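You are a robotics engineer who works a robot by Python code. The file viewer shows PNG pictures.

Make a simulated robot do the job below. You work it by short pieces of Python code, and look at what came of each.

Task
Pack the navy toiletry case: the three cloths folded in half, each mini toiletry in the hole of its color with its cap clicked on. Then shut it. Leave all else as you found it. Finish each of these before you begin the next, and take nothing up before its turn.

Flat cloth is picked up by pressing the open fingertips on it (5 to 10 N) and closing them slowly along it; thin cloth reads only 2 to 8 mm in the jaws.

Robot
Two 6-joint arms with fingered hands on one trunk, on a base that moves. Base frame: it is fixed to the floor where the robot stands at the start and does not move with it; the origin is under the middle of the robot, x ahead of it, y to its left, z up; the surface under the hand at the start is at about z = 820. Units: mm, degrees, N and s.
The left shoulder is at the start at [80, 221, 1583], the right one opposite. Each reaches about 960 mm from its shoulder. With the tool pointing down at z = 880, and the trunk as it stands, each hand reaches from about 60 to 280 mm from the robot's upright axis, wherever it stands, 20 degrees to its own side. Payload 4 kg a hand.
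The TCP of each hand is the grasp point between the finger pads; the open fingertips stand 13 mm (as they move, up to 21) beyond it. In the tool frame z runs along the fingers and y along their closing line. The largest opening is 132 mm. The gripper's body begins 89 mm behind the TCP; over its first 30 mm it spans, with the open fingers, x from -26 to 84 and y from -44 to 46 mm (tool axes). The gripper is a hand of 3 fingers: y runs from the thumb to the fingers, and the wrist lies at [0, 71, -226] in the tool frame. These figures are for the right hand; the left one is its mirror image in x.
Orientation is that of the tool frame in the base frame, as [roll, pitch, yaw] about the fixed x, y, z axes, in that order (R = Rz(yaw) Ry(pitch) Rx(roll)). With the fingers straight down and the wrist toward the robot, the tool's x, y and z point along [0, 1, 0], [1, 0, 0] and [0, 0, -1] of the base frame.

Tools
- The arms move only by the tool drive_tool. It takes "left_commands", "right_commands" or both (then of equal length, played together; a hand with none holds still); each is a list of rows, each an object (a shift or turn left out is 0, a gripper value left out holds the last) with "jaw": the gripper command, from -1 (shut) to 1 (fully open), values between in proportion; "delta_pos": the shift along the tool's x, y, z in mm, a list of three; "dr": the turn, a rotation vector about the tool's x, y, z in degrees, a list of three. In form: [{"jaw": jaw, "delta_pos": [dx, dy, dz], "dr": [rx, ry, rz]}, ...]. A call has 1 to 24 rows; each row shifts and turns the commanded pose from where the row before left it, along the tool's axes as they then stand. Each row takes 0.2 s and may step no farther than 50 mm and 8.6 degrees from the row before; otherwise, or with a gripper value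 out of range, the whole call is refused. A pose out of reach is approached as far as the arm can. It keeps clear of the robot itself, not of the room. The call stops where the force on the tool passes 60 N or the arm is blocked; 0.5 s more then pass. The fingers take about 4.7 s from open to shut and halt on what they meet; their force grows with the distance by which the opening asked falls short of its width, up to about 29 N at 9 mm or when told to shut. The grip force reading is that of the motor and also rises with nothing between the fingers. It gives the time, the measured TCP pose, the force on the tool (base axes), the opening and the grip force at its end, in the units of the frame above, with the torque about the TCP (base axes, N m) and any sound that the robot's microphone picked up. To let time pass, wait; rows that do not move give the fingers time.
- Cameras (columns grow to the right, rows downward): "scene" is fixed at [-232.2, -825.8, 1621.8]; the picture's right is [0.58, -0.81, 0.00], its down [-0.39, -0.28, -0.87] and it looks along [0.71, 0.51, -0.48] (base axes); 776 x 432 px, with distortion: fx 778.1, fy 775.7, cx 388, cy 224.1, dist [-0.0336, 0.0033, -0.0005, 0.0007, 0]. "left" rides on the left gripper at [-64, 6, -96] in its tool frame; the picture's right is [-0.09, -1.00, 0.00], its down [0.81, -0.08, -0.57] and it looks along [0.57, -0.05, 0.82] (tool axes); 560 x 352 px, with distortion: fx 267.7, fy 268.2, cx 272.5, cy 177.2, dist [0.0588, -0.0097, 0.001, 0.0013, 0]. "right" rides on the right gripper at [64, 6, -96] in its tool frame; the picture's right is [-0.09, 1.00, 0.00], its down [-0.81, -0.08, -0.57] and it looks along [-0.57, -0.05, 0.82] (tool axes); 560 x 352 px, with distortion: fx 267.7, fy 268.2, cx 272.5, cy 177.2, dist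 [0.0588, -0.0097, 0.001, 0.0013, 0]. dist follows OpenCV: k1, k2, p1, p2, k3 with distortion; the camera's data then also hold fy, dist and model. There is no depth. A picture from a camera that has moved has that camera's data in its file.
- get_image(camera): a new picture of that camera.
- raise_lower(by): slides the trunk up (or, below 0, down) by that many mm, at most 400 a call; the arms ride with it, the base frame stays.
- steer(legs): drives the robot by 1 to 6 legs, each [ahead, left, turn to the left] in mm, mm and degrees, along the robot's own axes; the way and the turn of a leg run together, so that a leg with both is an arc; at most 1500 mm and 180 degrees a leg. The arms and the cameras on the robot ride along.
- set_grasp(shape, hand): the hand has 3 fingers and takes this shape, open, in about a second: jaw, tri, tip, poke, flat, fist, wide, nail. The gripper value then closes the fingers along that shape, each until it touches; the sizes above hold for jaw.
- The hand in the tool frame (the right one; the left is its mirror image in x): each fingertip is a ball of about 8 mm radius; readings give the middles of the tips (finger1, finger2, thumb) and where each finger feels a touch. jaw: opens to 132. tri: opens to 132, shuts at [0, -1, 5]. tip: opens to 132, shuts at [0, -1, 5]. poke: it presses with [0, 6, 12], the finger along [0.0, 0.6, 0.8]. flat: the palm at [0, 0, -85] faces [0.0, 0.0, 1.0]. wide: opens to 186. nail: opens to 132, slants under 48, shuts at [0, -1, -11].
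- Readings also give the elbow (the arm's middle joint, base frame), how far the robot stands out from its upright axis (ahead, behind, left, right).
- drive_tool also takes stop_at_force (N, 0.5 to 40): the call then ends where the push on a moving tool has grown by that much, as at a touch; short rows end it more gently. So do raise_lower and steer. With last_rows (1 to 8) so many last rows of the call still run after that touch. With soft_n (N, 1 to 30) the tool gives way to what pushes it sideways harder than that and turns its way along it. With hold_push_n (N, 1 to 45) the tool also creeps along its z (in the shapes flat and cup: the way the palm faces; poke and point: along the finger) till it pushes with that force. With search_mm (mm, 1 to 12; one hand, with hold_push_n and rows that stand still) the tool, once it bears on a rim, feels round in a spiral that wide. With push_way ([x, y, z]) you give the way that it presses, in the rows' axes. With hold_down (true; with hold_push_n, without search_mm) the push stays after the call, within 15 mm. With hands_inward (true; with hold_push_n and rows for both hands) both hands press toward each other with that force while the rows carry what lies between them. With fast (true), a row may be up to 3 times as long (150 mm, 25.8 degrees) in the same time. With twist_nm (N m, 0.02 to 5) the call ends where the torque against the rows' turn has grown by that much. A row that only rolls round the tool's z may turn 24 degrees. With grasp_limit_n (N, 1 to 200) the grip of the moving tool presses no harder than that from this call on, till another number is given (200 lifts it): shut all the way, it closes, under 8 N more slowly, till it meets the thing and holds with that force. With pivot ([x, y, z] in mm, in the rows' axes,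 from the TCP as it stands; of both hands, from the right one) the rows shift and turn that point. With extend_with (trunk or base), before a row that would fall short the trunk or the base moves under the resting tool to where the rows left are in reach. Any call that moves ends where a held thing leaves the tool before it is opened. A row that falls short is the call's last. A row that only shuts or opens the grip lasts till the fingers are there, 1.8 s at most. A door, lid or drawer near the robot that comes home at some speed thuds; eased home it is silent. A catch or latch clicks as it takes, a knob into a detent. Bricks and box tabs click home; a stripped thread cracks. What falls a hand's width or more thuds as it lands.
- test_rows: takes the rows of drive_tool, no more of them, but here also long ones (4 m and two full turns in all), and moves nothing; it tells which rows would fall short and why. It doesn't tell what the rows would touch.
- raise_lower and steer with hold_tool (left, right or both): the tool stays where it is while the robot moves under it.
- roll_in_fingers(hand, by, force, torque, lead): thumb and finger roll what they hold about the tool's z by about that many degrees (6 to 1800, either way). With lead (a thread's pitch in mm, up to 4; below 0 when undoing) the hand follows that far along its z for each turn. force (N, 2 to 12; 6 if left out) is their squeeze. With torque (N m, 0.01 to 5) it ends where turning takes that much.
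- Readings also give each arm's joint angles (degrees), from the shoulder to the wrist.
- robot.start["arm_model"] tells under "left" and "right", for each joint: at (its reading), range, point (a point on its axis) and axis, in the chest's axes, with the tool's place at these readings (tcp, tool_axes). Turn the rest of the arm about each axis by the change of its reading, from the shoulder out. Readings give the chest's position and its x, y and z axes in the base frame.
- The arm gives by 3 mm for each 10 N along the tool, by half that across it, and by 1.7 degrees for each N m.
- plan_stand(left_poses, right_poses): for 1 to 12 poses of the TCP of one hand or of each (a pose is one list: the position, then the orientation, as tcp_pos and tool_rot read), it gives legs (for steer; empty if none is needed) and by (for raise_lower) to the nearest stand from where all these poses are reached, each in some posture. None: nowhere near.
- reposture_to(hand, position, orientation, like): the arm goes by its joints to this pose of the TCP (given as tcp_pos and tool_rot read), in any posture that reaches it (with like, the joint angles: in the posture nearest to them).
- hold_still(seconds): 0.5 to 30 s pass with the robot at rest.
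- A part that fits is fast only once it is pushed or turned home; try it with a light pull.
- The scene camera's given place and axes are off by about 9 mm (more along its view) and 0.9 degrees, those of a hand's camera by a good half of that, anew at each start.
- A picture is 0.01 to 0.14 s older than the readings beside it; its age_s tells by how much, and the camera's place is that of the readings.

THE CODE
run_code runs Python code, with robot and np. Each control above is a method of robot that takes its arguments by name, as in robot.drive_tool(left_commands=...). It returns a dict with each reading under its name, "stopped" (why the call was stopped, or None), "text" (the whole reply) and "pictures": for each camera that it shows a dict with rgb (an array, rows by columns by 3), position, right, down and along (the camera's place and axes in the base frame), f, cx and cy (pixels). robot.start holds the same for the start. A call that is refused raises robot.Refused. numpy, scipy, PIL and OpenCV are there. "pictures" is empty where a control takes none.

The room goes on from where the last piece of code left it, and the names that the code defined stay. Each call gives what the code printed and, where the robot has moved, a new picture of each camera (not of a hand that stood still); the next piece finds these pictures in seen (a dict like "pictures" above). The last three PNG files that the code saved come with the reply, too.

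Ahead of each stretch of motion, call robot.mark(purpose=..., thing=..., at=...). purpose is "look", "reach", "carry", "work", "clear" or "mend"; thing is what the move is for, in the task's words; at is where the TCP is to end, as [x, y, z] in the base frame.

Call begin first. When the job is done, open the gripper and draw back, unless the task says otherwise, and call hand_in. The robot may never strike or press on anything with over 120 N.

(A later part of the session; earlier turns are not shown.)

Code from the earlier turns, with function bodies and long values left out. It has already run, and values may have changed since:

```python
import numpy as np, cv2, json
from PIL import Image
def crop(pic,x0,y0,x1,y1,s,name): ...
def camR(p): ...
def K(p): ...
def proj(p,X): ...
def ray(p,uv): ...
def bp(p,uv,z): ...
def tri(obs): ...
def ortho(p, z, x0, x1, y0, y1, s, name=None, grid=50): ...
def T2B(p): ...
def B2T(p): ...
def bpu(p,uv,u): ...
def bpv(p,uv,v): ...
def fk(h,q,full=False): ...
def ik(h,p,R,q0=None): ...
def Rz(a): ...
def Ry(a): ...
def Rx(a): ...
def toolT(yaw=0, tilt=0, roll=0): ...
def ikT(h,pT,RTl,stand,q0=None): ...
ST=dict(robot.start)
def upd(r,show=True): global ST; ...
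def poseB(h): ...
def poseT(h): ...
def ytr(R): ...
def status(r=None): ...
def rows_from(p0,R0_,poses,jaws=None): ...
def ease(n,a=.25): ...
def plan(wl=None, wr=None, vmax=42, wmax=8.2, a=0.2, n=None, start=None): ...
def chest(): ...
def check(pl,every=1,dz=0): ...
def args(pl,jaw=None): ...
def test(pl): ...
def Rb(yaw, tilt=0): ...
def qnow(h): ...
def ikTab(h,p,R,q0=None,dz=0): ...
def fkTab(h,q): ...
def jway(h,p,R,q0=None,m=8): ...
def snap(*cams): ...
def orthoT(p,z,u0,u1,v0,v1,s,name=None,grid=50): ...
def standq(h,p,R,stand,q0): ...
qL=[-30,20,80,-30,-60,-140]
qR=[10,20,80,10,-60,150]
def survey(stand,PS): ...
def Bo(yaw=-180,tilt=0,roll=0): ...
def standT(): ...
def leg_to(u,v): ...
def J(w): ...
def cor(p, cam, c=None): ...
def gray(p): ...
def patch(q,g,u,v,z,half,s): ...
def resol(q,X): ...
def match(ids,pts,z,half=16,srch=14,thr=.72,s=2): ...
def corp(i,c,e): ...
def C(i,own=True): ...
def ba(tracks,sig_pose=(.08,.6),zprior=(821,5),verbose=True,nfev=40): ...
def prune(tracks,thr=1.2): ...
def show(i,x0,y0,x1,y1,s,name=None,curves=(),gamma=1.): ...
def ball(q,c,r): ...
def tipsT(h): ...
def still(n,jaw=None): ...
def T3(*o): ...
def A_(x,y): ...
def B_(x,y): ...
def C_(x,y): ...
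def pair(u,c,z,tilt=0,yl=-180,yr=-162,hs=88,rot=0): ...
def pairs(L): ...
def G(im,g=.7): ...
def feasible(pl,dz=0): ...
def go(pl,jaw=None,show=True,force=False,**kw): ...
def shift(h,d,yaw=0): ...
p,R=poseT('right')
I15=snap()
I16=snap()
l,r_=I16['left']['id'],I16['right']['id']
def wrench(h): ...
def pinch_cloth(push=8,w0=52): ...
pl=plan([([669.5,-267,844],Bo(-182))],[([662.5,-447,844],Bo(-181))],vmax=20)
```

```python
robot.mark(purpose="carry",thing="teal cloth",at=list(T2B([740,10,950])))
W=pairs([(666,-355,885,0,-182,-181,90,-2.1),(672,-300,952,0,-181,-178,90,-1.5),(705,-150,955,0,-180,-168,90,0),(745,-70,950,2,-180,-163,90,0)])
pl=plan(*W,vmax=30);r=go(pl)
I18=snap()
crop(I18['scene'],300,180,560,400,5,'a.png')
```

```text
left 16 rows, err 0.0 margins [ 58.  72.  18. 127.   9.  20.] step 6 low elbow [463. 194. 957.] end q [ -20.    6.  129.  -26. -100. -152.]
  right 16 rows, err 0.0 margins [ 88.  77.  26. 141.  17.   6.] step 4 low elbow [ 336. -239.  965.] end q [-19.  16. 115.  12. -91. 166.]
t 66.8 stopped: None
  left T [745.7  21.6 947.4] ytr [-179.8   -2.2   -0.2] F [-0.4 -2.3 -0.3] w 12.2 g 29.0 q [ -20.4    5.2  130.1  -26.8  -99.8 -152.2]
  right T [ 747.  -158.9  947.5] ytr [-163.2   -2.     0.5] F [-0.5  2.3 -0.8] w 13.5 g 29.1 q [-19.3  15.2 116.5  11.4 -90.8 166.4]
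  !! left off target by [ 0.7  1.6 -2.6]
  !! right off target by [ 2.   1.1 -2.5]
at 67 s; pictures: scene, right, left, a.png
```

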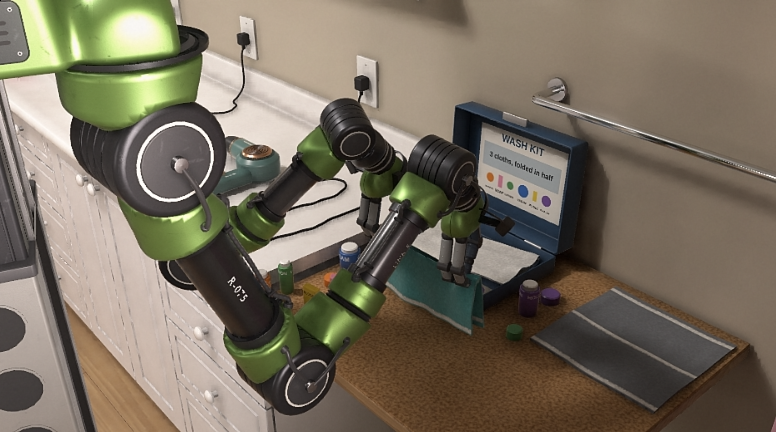

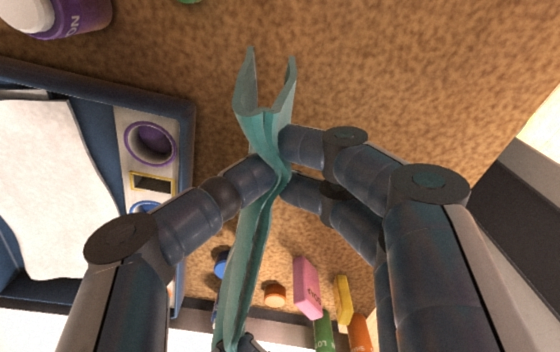

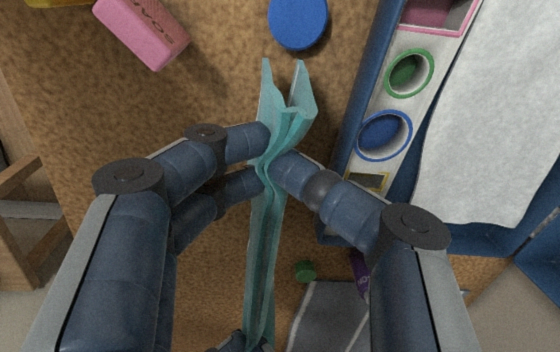

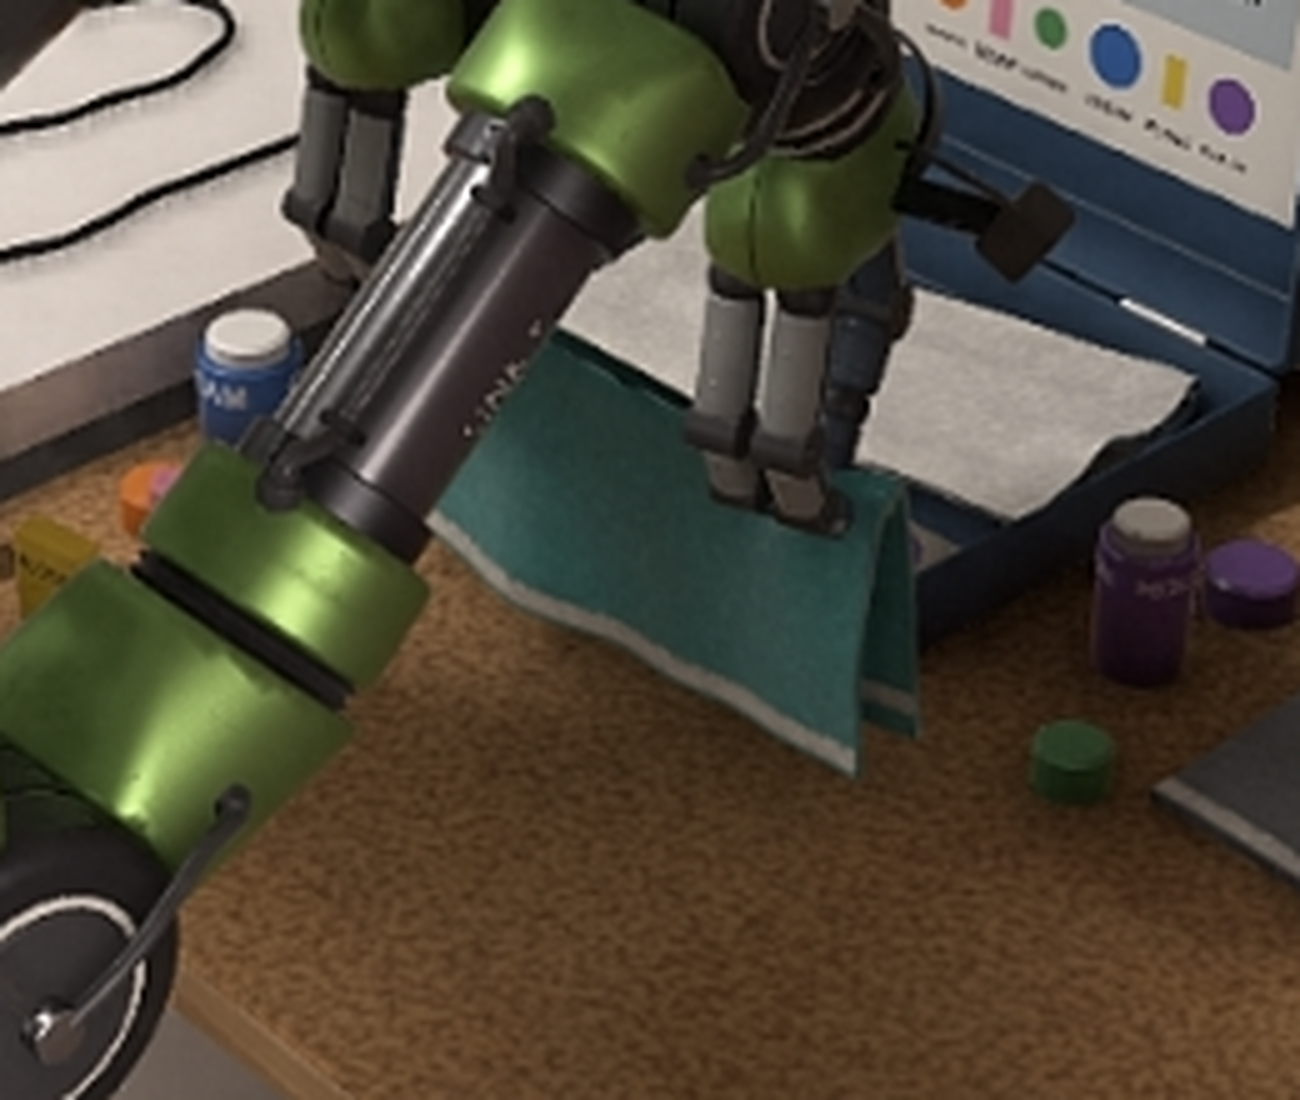

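```python
s,l,r_=I18['scene']['id'],I18['left']['id'],I18['right']['id']
T3((s,(470.8,335)),(r_,(292,55)));T3((s,(483.3,327)),(r_,(251,47)))
robot.mark(purpose="carry",thing="teal cloth",at=list(T2B([975,102,851])))
W=pairs([(778,-30,946,2,-180,-162,90),(814,10,927,0,-180,-160,90),(850,14,910,0,-180,-160,90,-1),(890,13,897,0,-180,-160,90,-1.5),(935,12,877,-1,-180,-162,90,-1.5),(972,12,852,-3,-181,-165,90,-1.5)])
pl=plan(*W,vmax=18);r=go(pl)
I19=snap()
crop(I19['scene'],380,160,600,340,5,'a.png')
l,r_=I19['left']['id'],I19['right']['id']
Image.fromarray(np.hstack([G(ortho(C(l),836,850,1050,40,170,4,None,25)),ortho(C(r_),836,850,1050,-150,-20,4,None,25)])).save('b.png')
```

```text
[ 742.9 -187.8  845.4] [0.8 0.8]
[ 771.3 -188.5  848.2] [0.1 0.1]
  left 19 rows, err 0.0 margins [ 88.  72.  18. 138.  16.   6.] step 5 low elbow [463. 197. 955.] end q [   5.   25.   84.   -9.  -74. -166.]
  right 19 rows, err 0.0 margins [ 79.  70.  31. 152.  25.   2.] step 8 low elbow [ 391. -171.  975.] end q [-27.  54.  33.   8. -51. 169.]
t 71.5 stopped: None
  left T [974.  102.5 852.5] ytr [178.8   3.    0.1] F [-2.1 -1.4  1.2] w 11.9 g 28.6 q [   5.1   24.5   86.1   -8.7  -74.4 -166.2]
  right T [969.2 -76.7 852.3] ytr [-164.7    2.9   -0.7] F [-1.6  2.2  1.3] w 13.2 g 28.7 q [-27.   52.1  37.4   7.2 -52.9 169.1]
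at 71 s; pictures: scene, right, left, a.png, b.png
```

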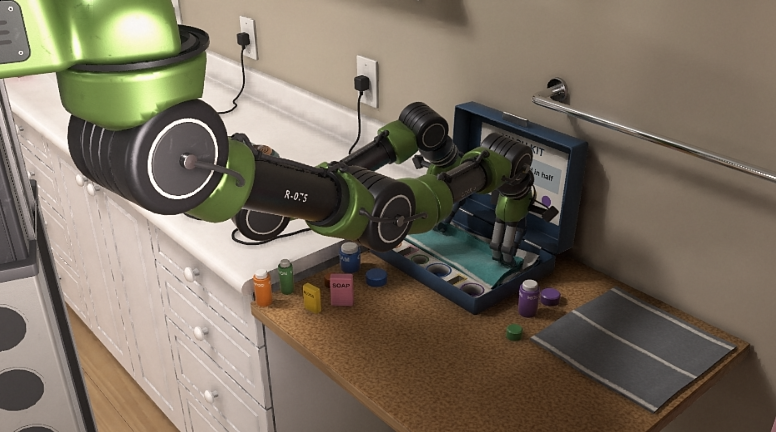

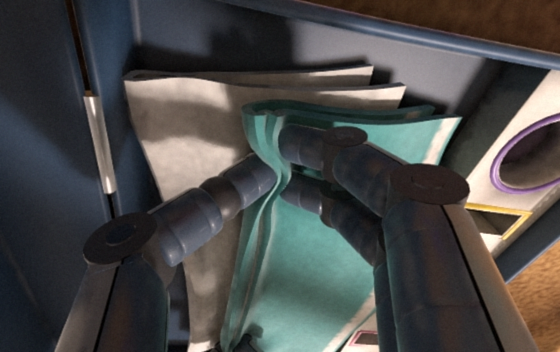

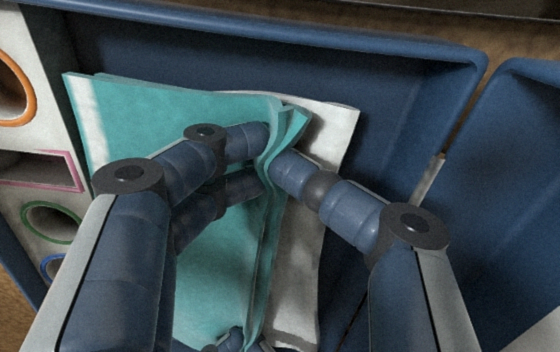

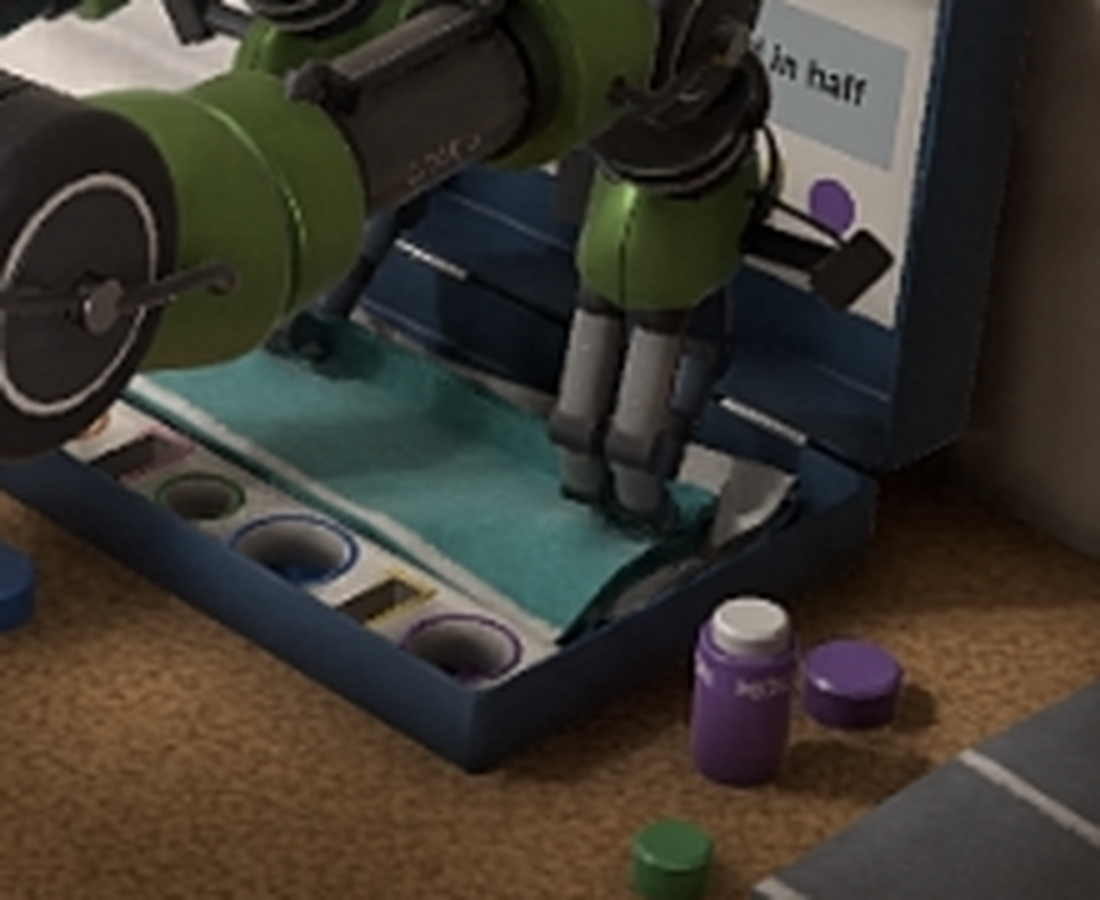

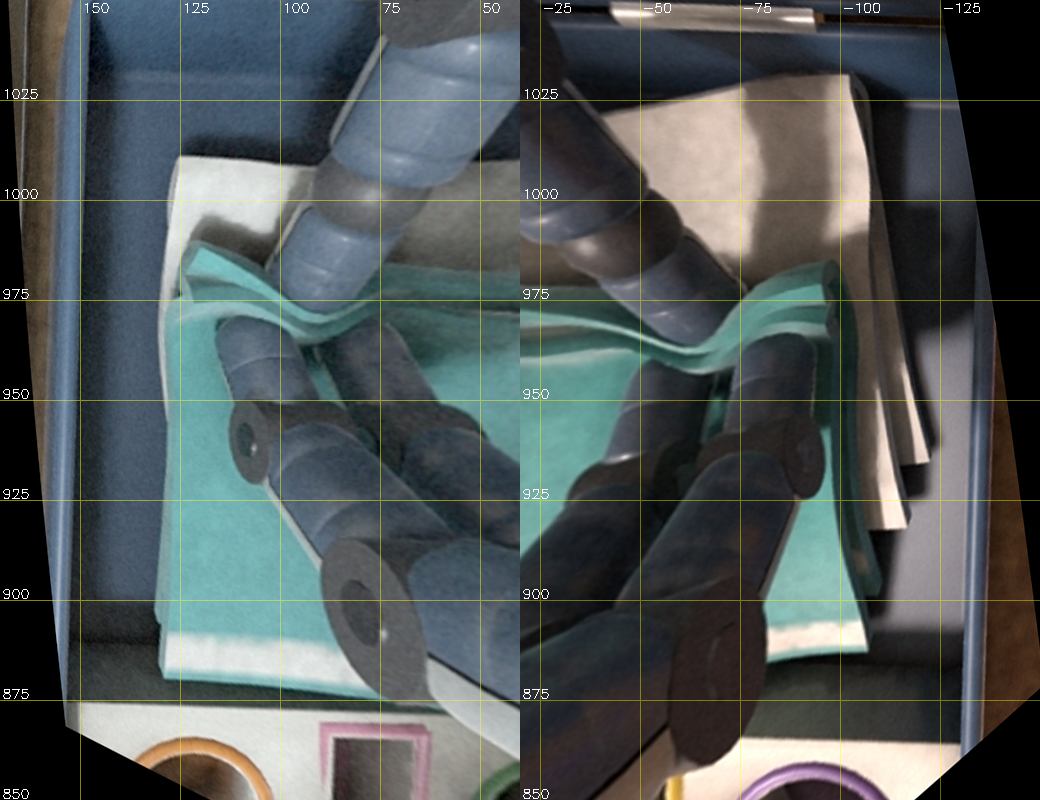

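```python
def release_cloth(adv=10,wend=32,tend=13,dz=-2,n=8):
    pl={};js={}
    for h in('left','right'):
        p,R=poseT(h);ft=np.array(ST[h+'_fingertips'])[:2].mean(0);ft[0]=0
        b0=p+R@ft;t0=np.degrees(np.arctan2(R[0,2],-R[2,2]));ps=[];js[h]=[]
        a=adv[h] if isinstance(adv,dict) else adv
        for k in range(1,n+1):
            s=k/n;w=14+(wend-14)*min(1,s*1.35);f=ft+(np.array([0,wend/2+8,4.8])-ft)*np.clip((k-1)/(n-2),0,1)
            Rk=Ry(-(tend-t0)*s)@R;ps.append((b0+[a*s,0,dz*min(1,2*s)]-Rk@f,Rk));js[h].append(J(max(w,20)))
        pl[h]=dict(poses=ps,rows=rows_from(p,R,ps,js[h]))
    return pl
pl=release_cloth()
for h in pl:print(h,pl[h]['poses'][-1][0])
if not feasible(pl):
    p,R=poseT('right');ps=[(a,Rz(4*(k+1)/8)@B) for k,(a,B) in enumerate(pl['right']['poses'])]
    pl['right']=dict(poses=ps,rows=rows_from(p,R,ps,[x['jaw'] for x in pl['right']['rows']]))
robot.mark(purpose="clear",thing="teal cloth",at=list(T2B(pl['left']['poses'][-1][0])))
r=go(pl)
I20=snap()
l,r_=I20['left']['id'],I20['right']['id']
Image.fromarray(np.hstack([G(ortho(C(l),836,850,1050,40,170,4,None,25)),ortho(C(r_),836,850,1050,-150,-20,4,None,25)])).save('b.png')
```

```text
left [997.2 102.2 858. ]
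right [991.6 -72.8 857.6]
  left 8 rows, err 0.0 margins [102.  85.  56. 149.  43.   6.] step 2 low elbow [557. 200. 982.] end q [   4.   19.   91.  -15.  -59. -163.]
  right 8 rows, err 0.0 margins [ 79.  73.  37. 157.  64.   3.] step 2 low elbow [ 533. -134. 1075.] end q [-28.  43.  51.   6. -42. 168.]
  left 8 rows, err 0.0 margins [102.  85.  56. 149.  43.   6.] step 2 low elbow [557. 200. 982.] end q [   4.   19.   91.  -15.  -59. -163.]
  right 8 rows, err 0.0 margins [ 79.  73.  37. 157.  64.   3.] step 2 low elbow [ 533. -134. 1075.] end q [-28.  43.  51.   6. -42. 168.]
t 73.7 stopped: None
  left T [997.5 102.  858. ] ytr [179.  -12.8  -0.2] F [-2.4 -0.3  1.4] w 32.3 g 0.2 q [   3.9   18.5   91.7  -14.6  -59.2 -163. ]
  right T [990.8 -73.3 857.7] ytr [-164.6  -12.2    3.3] F [-3.   0.2  2.7] w 31.0 g 0.0 q [-27.8  42.3  52.7   5.6 -42.8 168.8]
at 74 s; pictures: scene, right, left, b.png
```

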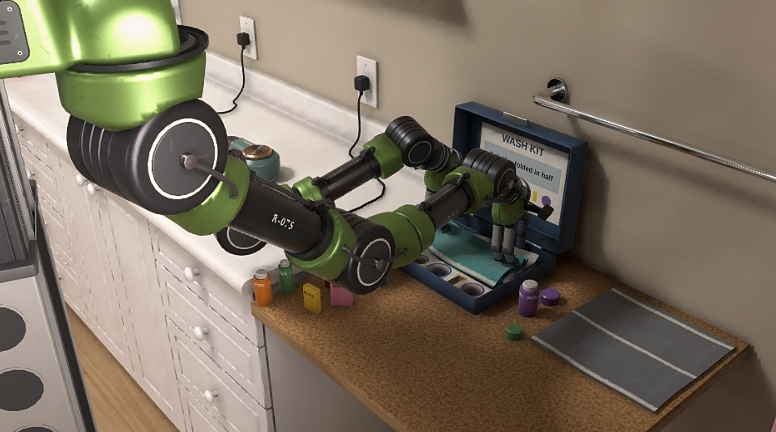

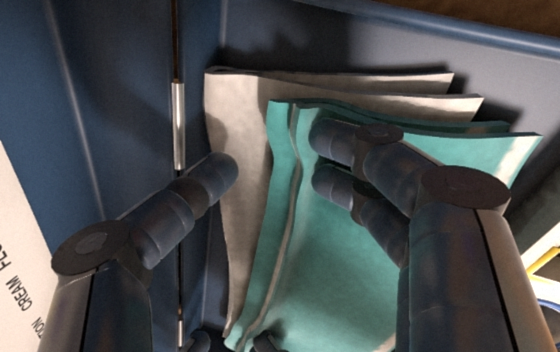

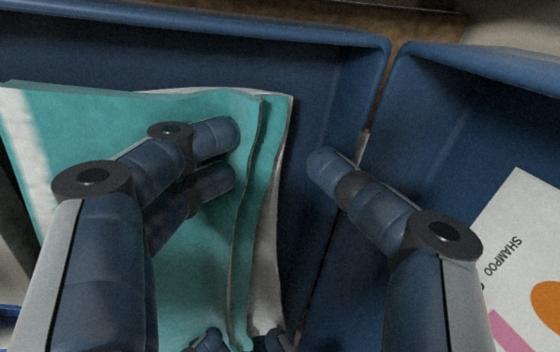

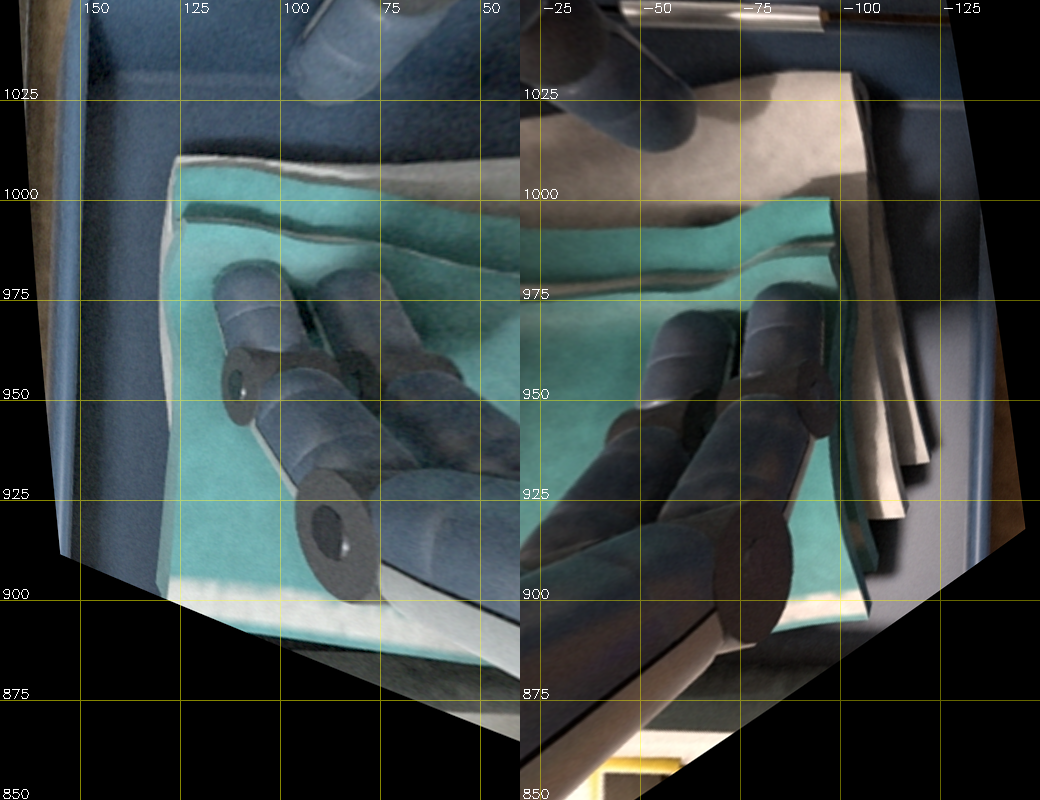

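```python
robot.mark(purpose="clear",thing="teal cloth",at=list(T2B([945,70,945])))
pl=plan([([992,102,885],Bo(-180,11)),([945,70,945],Bo(-180,5))],[([986,-74,885],Bo(-164,11)),([945,-106,945],Bo(-164,5))],vmax=24)
r=go(pl,J(60))
I21=snap()
l,r_=I21['left']['id'],I21['right']['id']
Image.fromarray(np.hstack([G(ortho(C(l),838,850,1060,-150,170,2.7,None,25)),ortho(C(r_),838,850,1060,-150,170,2.7,None,25)])).save('a.png')
crop(I21['scene'],380,160,600,340,5,'b.png')
```

```text
left 6 rows, err 0.0 margins [103.  86.  44. 149.  32.   8.] step 5 low elbow [562. 198. 984.] end q [  -1.   23.  103.  -15.  -83. -163.]
  right 6 rows, err 0.0 margins [ 80.  81.  51. 156.  47.   4.] step 5 low elbow [ 528. -149. 1069.] end q [-24.  41.  71.   8. -68. 168.]
t 76.5 stopped: None
  left T [943.9  68.6 943.7] ytr [-180.    -5.3    0.2] F [ 0.5 -1.1 -0.8] w 60.4 g 0.0 q [  -1.    22.2  104.2  -15.   -83.2 -162.7]
  right T [ 945.  -107.3  944.4] ytr [-163.8   -5.1    1.8] F [-0.1  0.6 -1. ] w 60.4 g 0.0 q [-24.8  40.4  73.    7.5 -68.8 167.7]
at 77 s; pictures: scene, right, left, a.png, b.png
```

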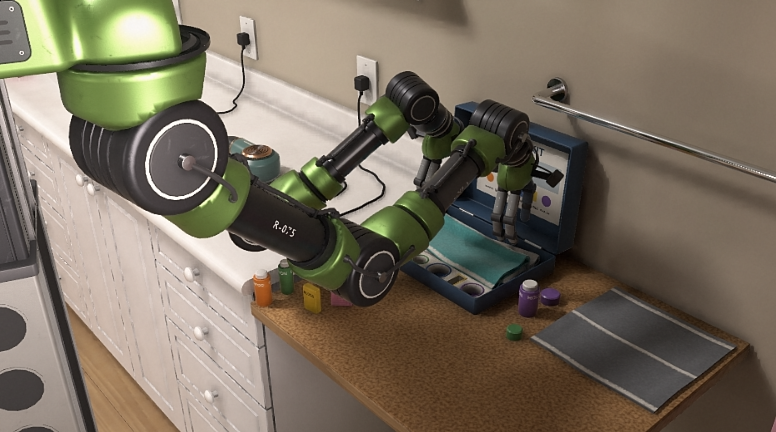

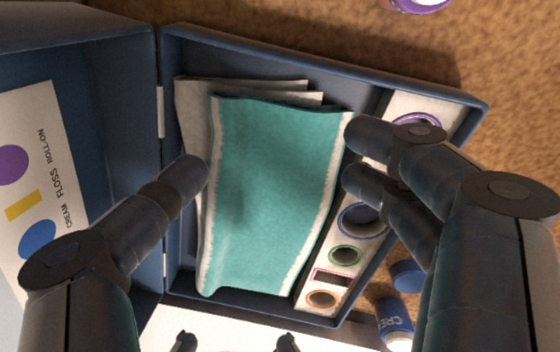

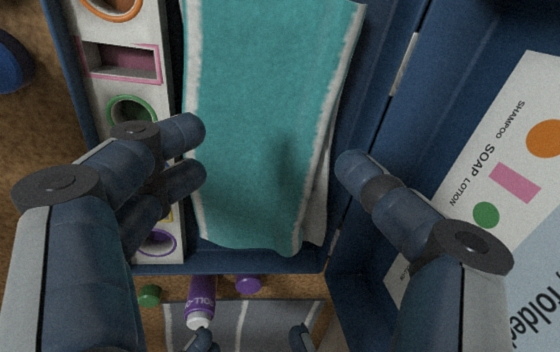

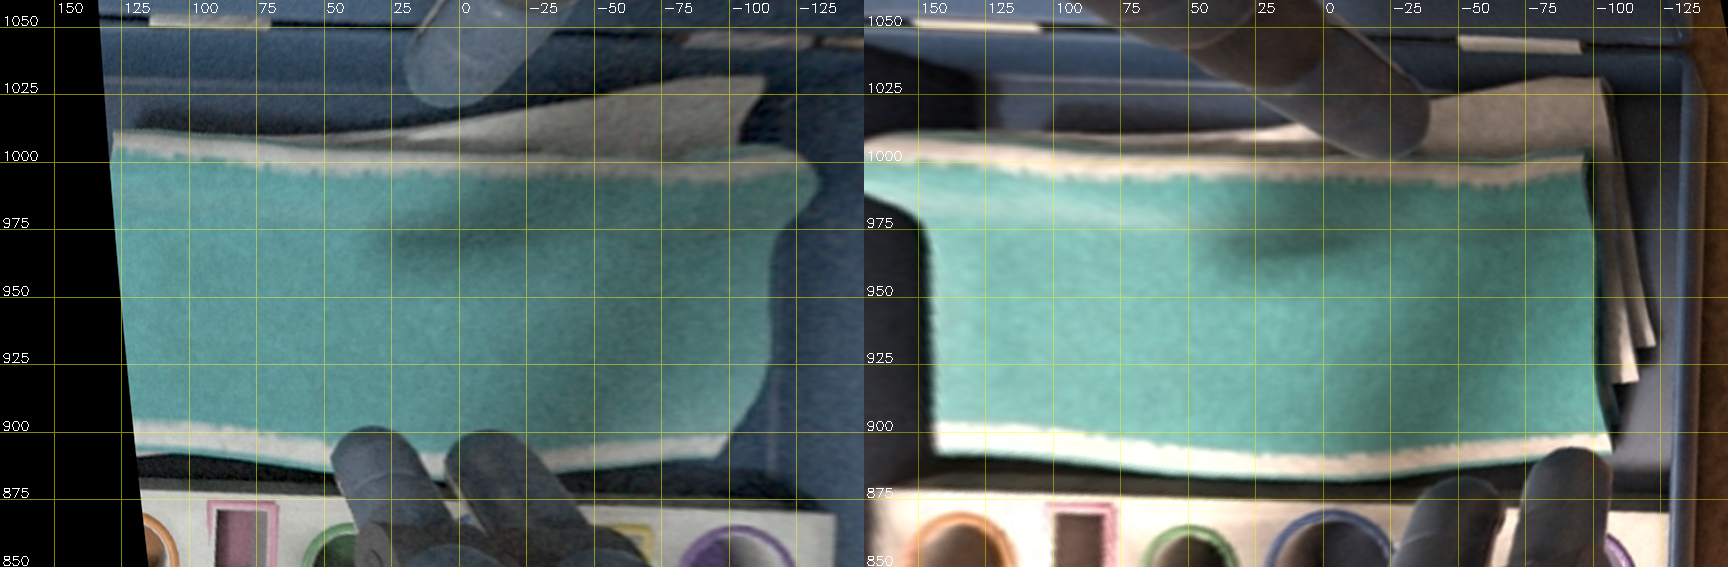

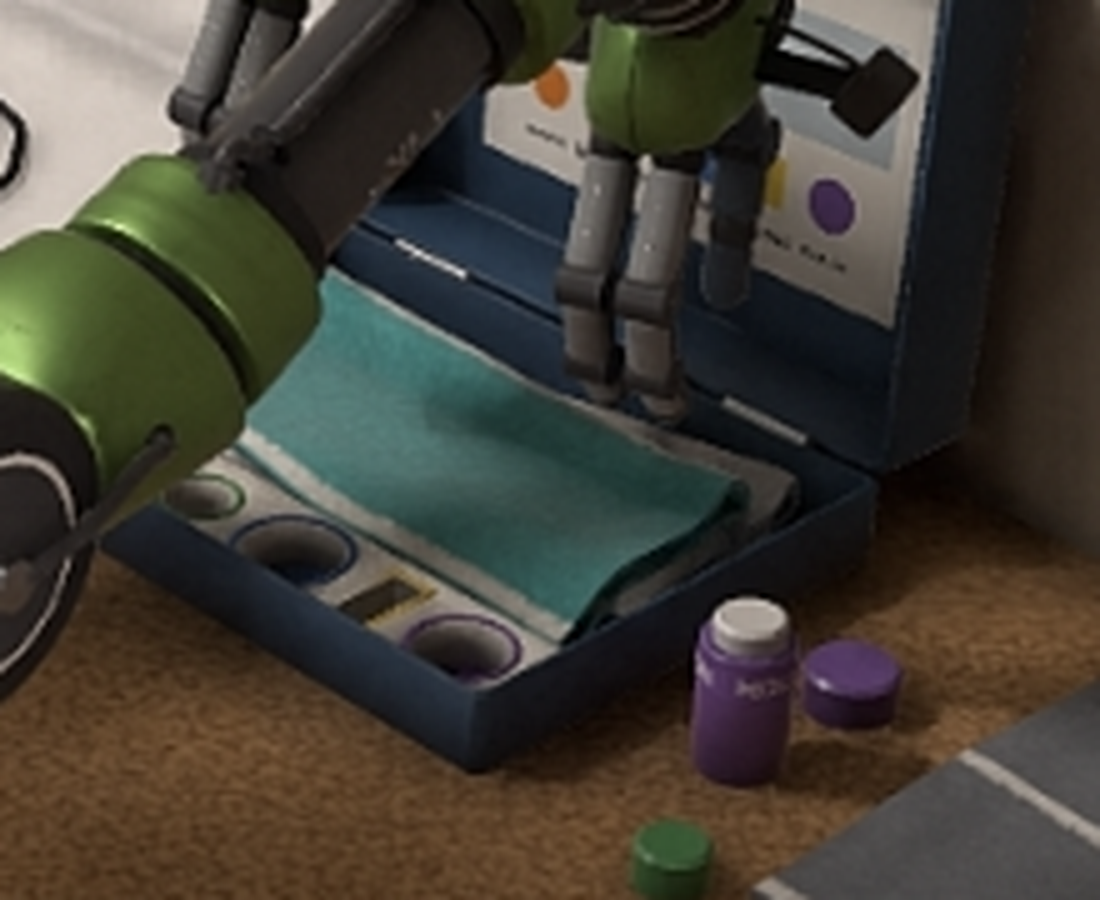

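```python
print(chest()[0])
q=C(3)
def bpuT(q,uv,u):
    d=ray(q,uv)[0];return q['position']+d*(u-q['position'][0])/d[0]
for u in(1010,1025,1040): print(u,bpuT(q,(535,98),u),bpuT(q,(770,179),u))
print('mount',bpuT(q,(556,89),1096),bpuT(C(7),(321,348),1096))
Image.fromarray(show(7,100,290,400,352,5,gamma=.6)).save('a.png')
ortho(C(3),824,800,1110,-510,-190,2.6,'b.png',25)
for dz in(-55,-70,-85):
  for h,p,R in(('left',[949,-267,835],Bo(-181)),('right',[943,-447,835],Bo(-181))):
    print(dz,h,*ikTab(h,p,R,qL if h=='left' else qR,dz))
```

```text
[ 267.2    4.6 1324.4]
1010 [1010.   -76.9 1160.5] [1010.  -494.5 1145.7]
1025 [1025.   -65.7 1154.1] [1025.  -489.2 1139.1]
1040 [1040.   -54.5 1147.7] [1040.  -484.  1132.5]
mount [1096.   -58.2 1152.5] [1096.   -67.  1140.9]
-55 left [ -26.9   67.4   12.1  -34.9  -54.2 -119.3] 3.2621142222956956
-55 right [  3.7  57.4  32.4  18.4 -53.6 150.8] 1.7400048372770789e-12
-70 left [ -26.9   68.6   12.1  -34.3  -55.8 -120.3] 0.3673767504217989
-70 right [  3.7  56.8  36.   17.7 -56.4 151.9] 7.338511459992443e-13
-85 left [ -26.9   64.5   23.2  -32.   -61.7 -124.8] 3.516019134339126e-13
-85 right [  3.7  56.6  38.9  17.2 -59.  152.9] 2.6419817951808836e-13
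at 77 s; pictures: a.png, b.png
```

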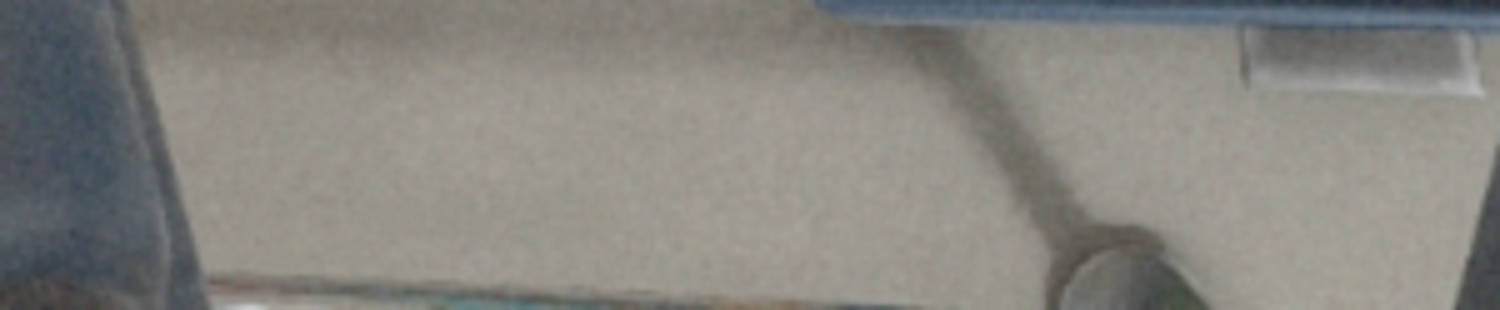

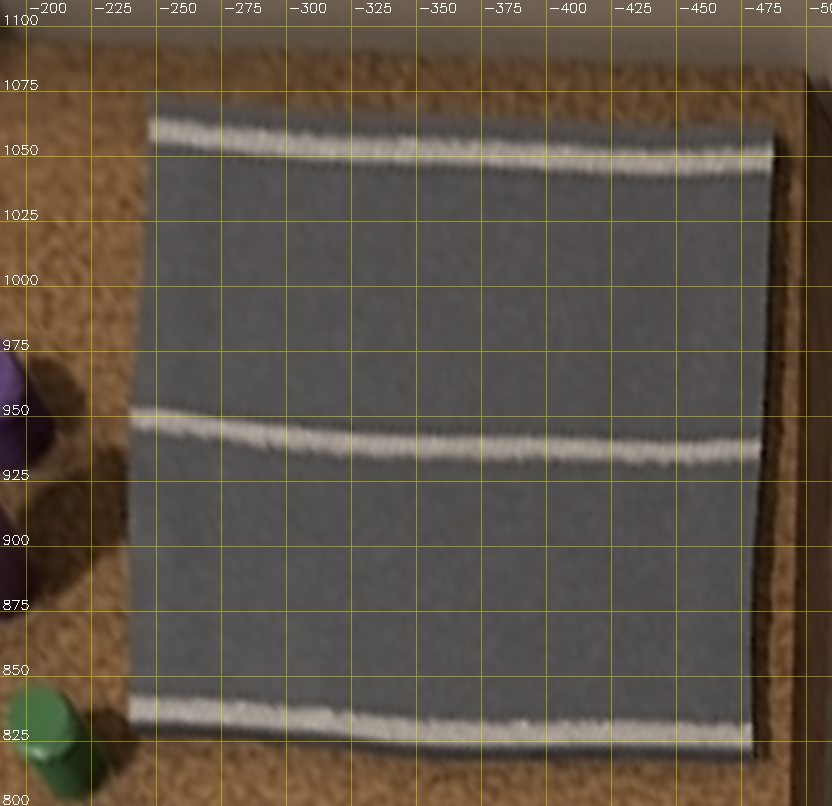

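```python
robot.mark(purpose="reach",thing="gray cloth",at=list(T2B([925,-271,888])))
pl=plan([([915,-90,965],Bo(-180,3)),([925,-271,978],Bo(-181))],[([910,-268,965],Bo(-172,3)),([917,-451,978],Bo(-181))],vmax=42)
r=go(pl,J(52))
r=upd(robot.raise_lower(by=-90))
I22=snap()
l,r_=I22['left']['id'],I22['right']['id']
Image.fromarray(np.hstack([G(ortho(C(l),825,800,1110,-510,-190,2.6,None,25)),ortho(C(r_),825,800,1110,-510,-190,2.6,None,25)])).save('a.png')
```

```text
left 9 rows, err 0.0 margins [ 78.  65.  42. 134.  27.  11.] step 13 low elbow [575. 171. 995.] end q [ -29.   59.   44.  -30.  -76. -132.]
  right 9 rows, err 0.0 margins [ 84.  71.  55. 148.  38.   5.] step 7 low elbow [ 513. -193. 1053.] end q [  5.  53.  57.  16. -72. 156.]
t 79.9 stopped: None
  left T [ 925.6 -271.3  976.7] ytr [178.9  -0.1  -0.4] F [-0.1  0.1  0.1] w 52.1 g 0.0 q [ -28.7   57.3   47.5  -29.7  -77.2 -132.7]
  right T [ 917.3 -451.3  976.3] ytr [178.9   0.1  -0.2] F [ 0.2  1.4 -0.4] w 52.1 g 0.1 q [  4.8  51.6  58.9  16.  -73.5 156.6]
t 81.8 stopped: None
  left T [ 925.1 -270.5  886.9] ytr [178.9  -0.1  -0.4] F [-0.3  0.2  0.5] w 52.1 g 0.0 q [ -28.7   57.2   47.7  -29.7  -77.3 -132.7]
  right T [ 917.2 -451.5  887. ] ytr [178.9  -0.   -0.2] F [-0.4  1.1 -0.2] w 52.1 g 0.1 q [  4.8  51.7  58.7  16.  -73.4 156.5]
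at 82 s; pictures: scene, right, left, a.png
```

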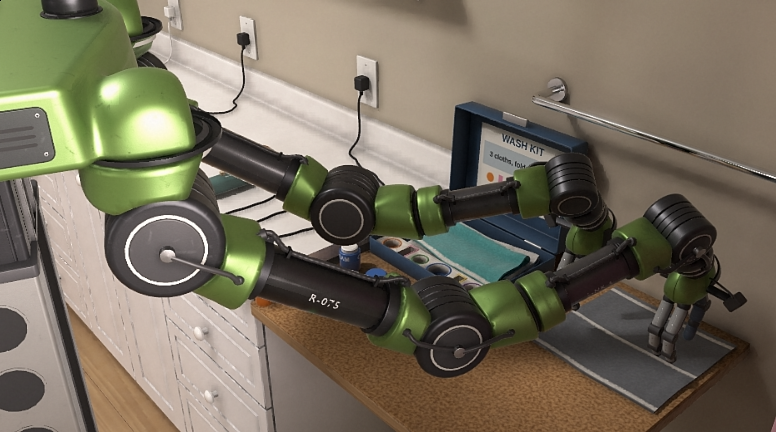

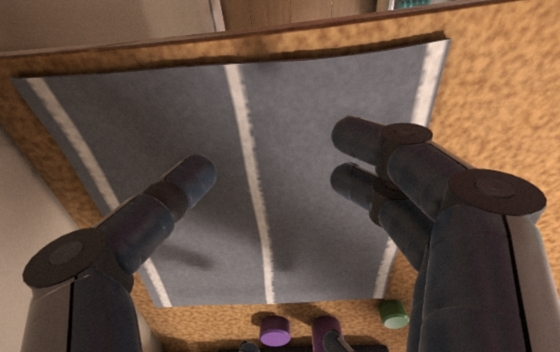

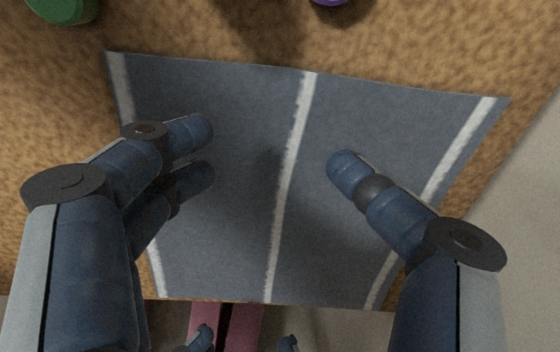

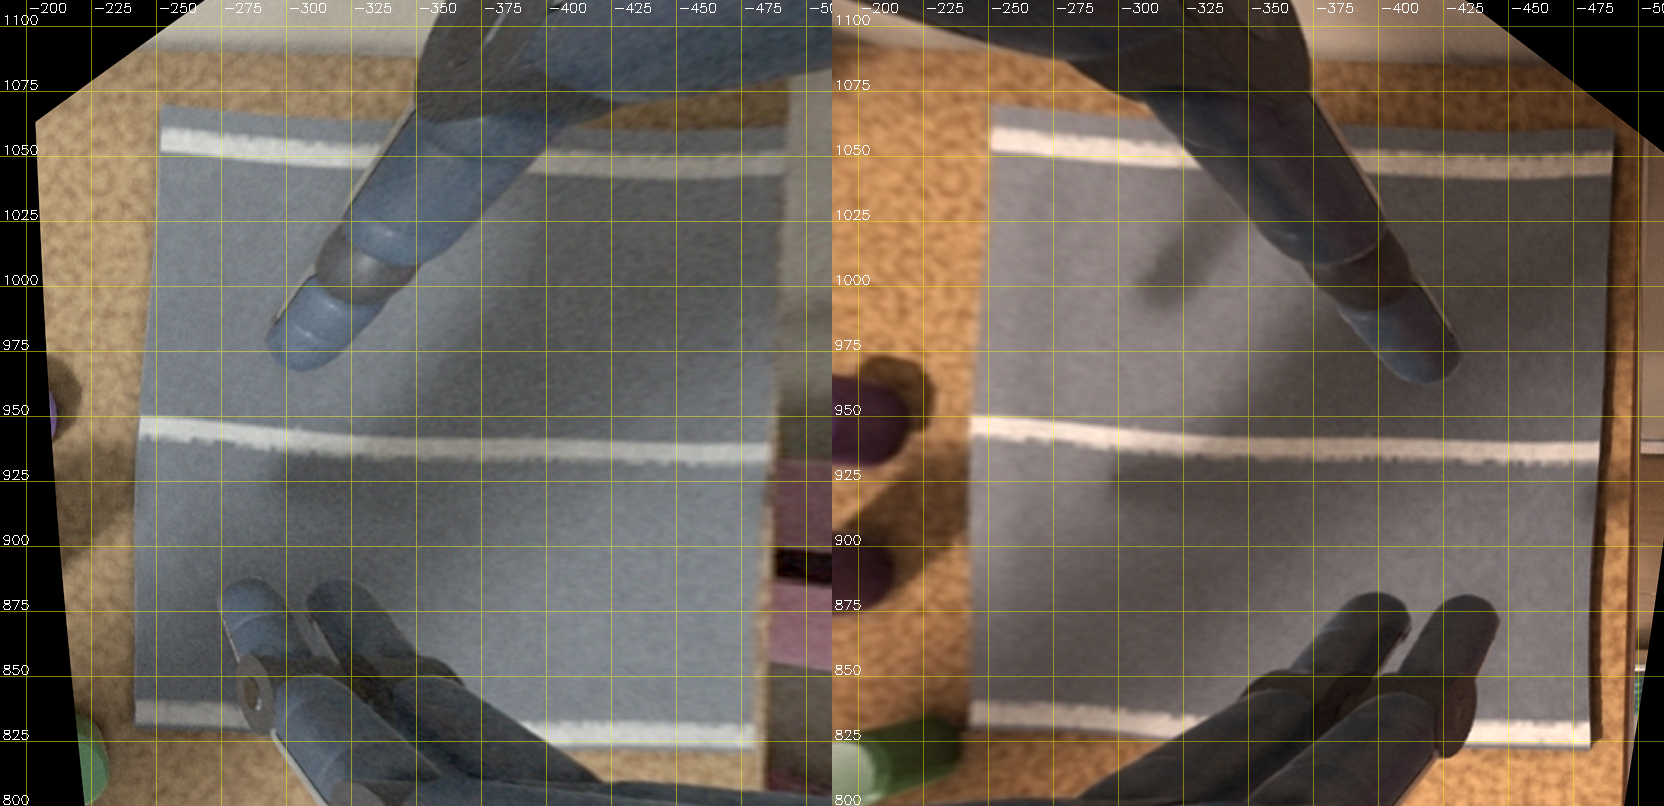

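```python
robot.mark(purpose="reach",thing="gray cloth",at=list(T2B([943,-274.5,837])))
pl=plan([([941,-274,860],Bo(-182)),([943,-274.5,844],Bo(-182))],[([934,-454,860],Bo(-181)),([936,-454.5,844],Bo(-181))],vmax=16)
r=go(pl)
robot.mark(purpose="work",thing="gray cloth",at=list(T2B([943,-274.5,835])))
r=pinch_cloth()
I23=snap()
```

```text
left 4 rows, err 0.0 margins [ 79.  61.  27. 133.  42.  41.] step 7 low elbow [ 634.  -14. 1079.] end q [ -28.   63.   29.  -31.  -65. -127.]
  right 4 rows, err 0.0 margins [102.  68.  42. 147.  45.  16.] step 6 low elbow [ 547. -308. 1043.] end q [  4.  56.  44.  17. -63. 153.]
t 83.2 stopped: None
  left T [ 943.3 -275.2  843.3] ytr [178.3   0.3   0. ] F [ 0.3 -0.8 -0.2] w 52.1 g 0.1 q [ -27.6   61.4   32.2  -30.3  -66.8 -128.2]
  right T [ 936.4 -453.6  843.5] ytr [178.9   0.1  -0.2] F [-0.1  0.8  0.2] w 52.1 g 0.1 q [  4.3  54.3  46.3  16.8 -63.9 154.1]
t 84.9 stopped: None
  left T [ 943.7 -275.5  836.4] ytr [178.3   0.1   0.1] F [-0.9  0.1  8.8] w 51.5 g 0.0 q [ -27.5   62.8   27.9  -30.9  -64.1 -126.6]
  right T [ 936.5 -453.7  837.1] ytr [179.2  -0.1  -0.1] F [-1.   1.9  9.4] w 51.2 g 0.1 q [  4.3  54.8  43.9  17.2 -62.2 153.1]
left F [-1.2  0.9  9. ] centre of pressure u 14 mm
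right F [-1.   1.1  9.2] centre of pressure u -9 mm
t 88.8 stopped: None
  left T [ 941.  -276.1  833.4] ytr [178.2   0.3   0.1] F [-4.9 -0.4  7.3] w 15.8 g 28.9 q [ -27.6   62.5   27.9  -30.7  -64.  -126.5]
  right T [ 934.7 -453.9  833.5] ytr [179.3  -0.   -0.1] F [-4.5  1.7  7.1] w 16.8 g 28.7 q [  4.3  54.6  43.8  17.3 -62.  152.8]
at 89 s; pictures: scene, right, left
```

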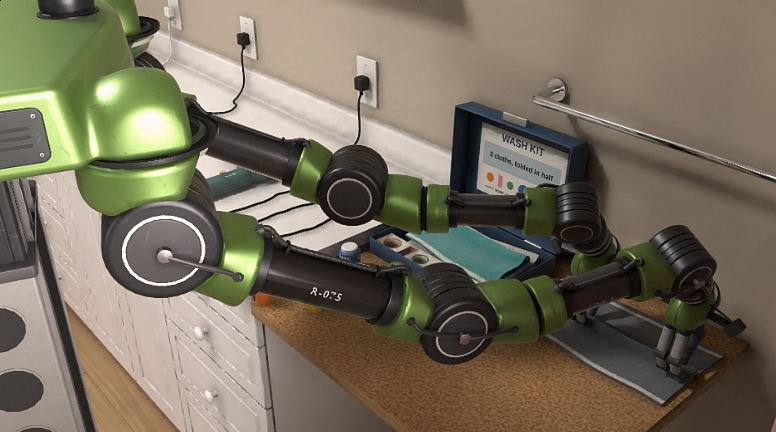

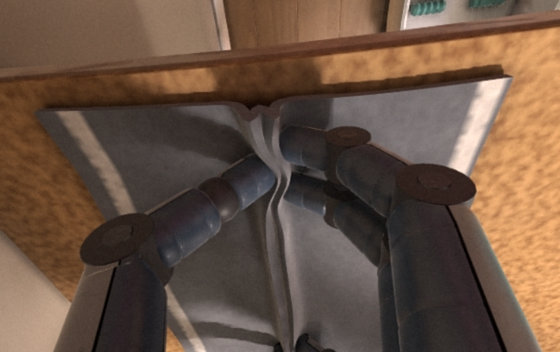

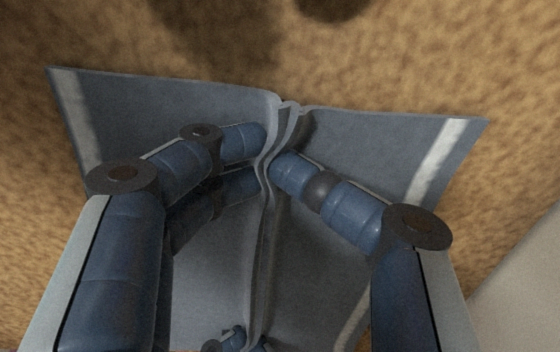

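```python
robot.mark(purpose="carry",thing="gray cloth",at=list(T2B([745,20,950])))
r=upd(robot.raise_lower(by=90))
W=pairs([(900,-364,957,0,-182,-181,90,-2),(775,-335,962,0,-181,-180,90,-1.5),(728,-200,958,0,-180,-171,90,0),(745,-70,952,2,-180,-163,90,0)])
pl=plan(*W,vmax=30);r=go(pl)
I24=snap()
crop(I24['scene'],300,180,560,400,5,'a.png')
```

```text
t 90.6 stopped: None
  left T [ 943.2 -275.8  918.1] ytr [178.3   0.3   0. ] F [-0.8 -2.  -0.8] w 14.9 g 28.9 q [ -27.6   62.    28.7  -30.9  -64.2 -126.6]
  right T [ 936.5 -454.1  919.3] ytr [179.4  -0.   -0.2] F [ 0.3  2.2 -0.7] w 13.9 g 29.3 q [  4.3  54.2  44.3  17.4 -62.1 152.8]
  left 19 rows, err 0.0 margins [ 69.  62.  17. 130.  11.  19.] step 9 low elbow [466. 192. 954.] end q [ -20.    6.  130.  -26. -101. -153.]
  right 19 rows, err 0.0 margins [ 88.  70.  29. 145.  19.   6.] step 9 low elbow [ 387. -188.  971.] end q [-19.  16. 117.  12. -92. 166.]
t 95.0 stopped: None
  left T [744.6  22.8 951.6] ytr [179.6  -1.9   0.2] F [-0.1 -4.6  0.5] w 14.5 g 28.7 q [ -20.     5.6  131.   -25.8 -100.7 -153.1]
  right T [ 744.4 -158.   952. ] ytr [-163.2   -1.5    0.8] F [-0.1  4.6 -0.3] w 13.5 g 29.2 q [-19.6  15.6 117.2  11.  -92.4 166.6]
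  !! left off target by [-0.4  2.8 -0.4]
at 95 s; pictures: scene, right, left, a.png
```

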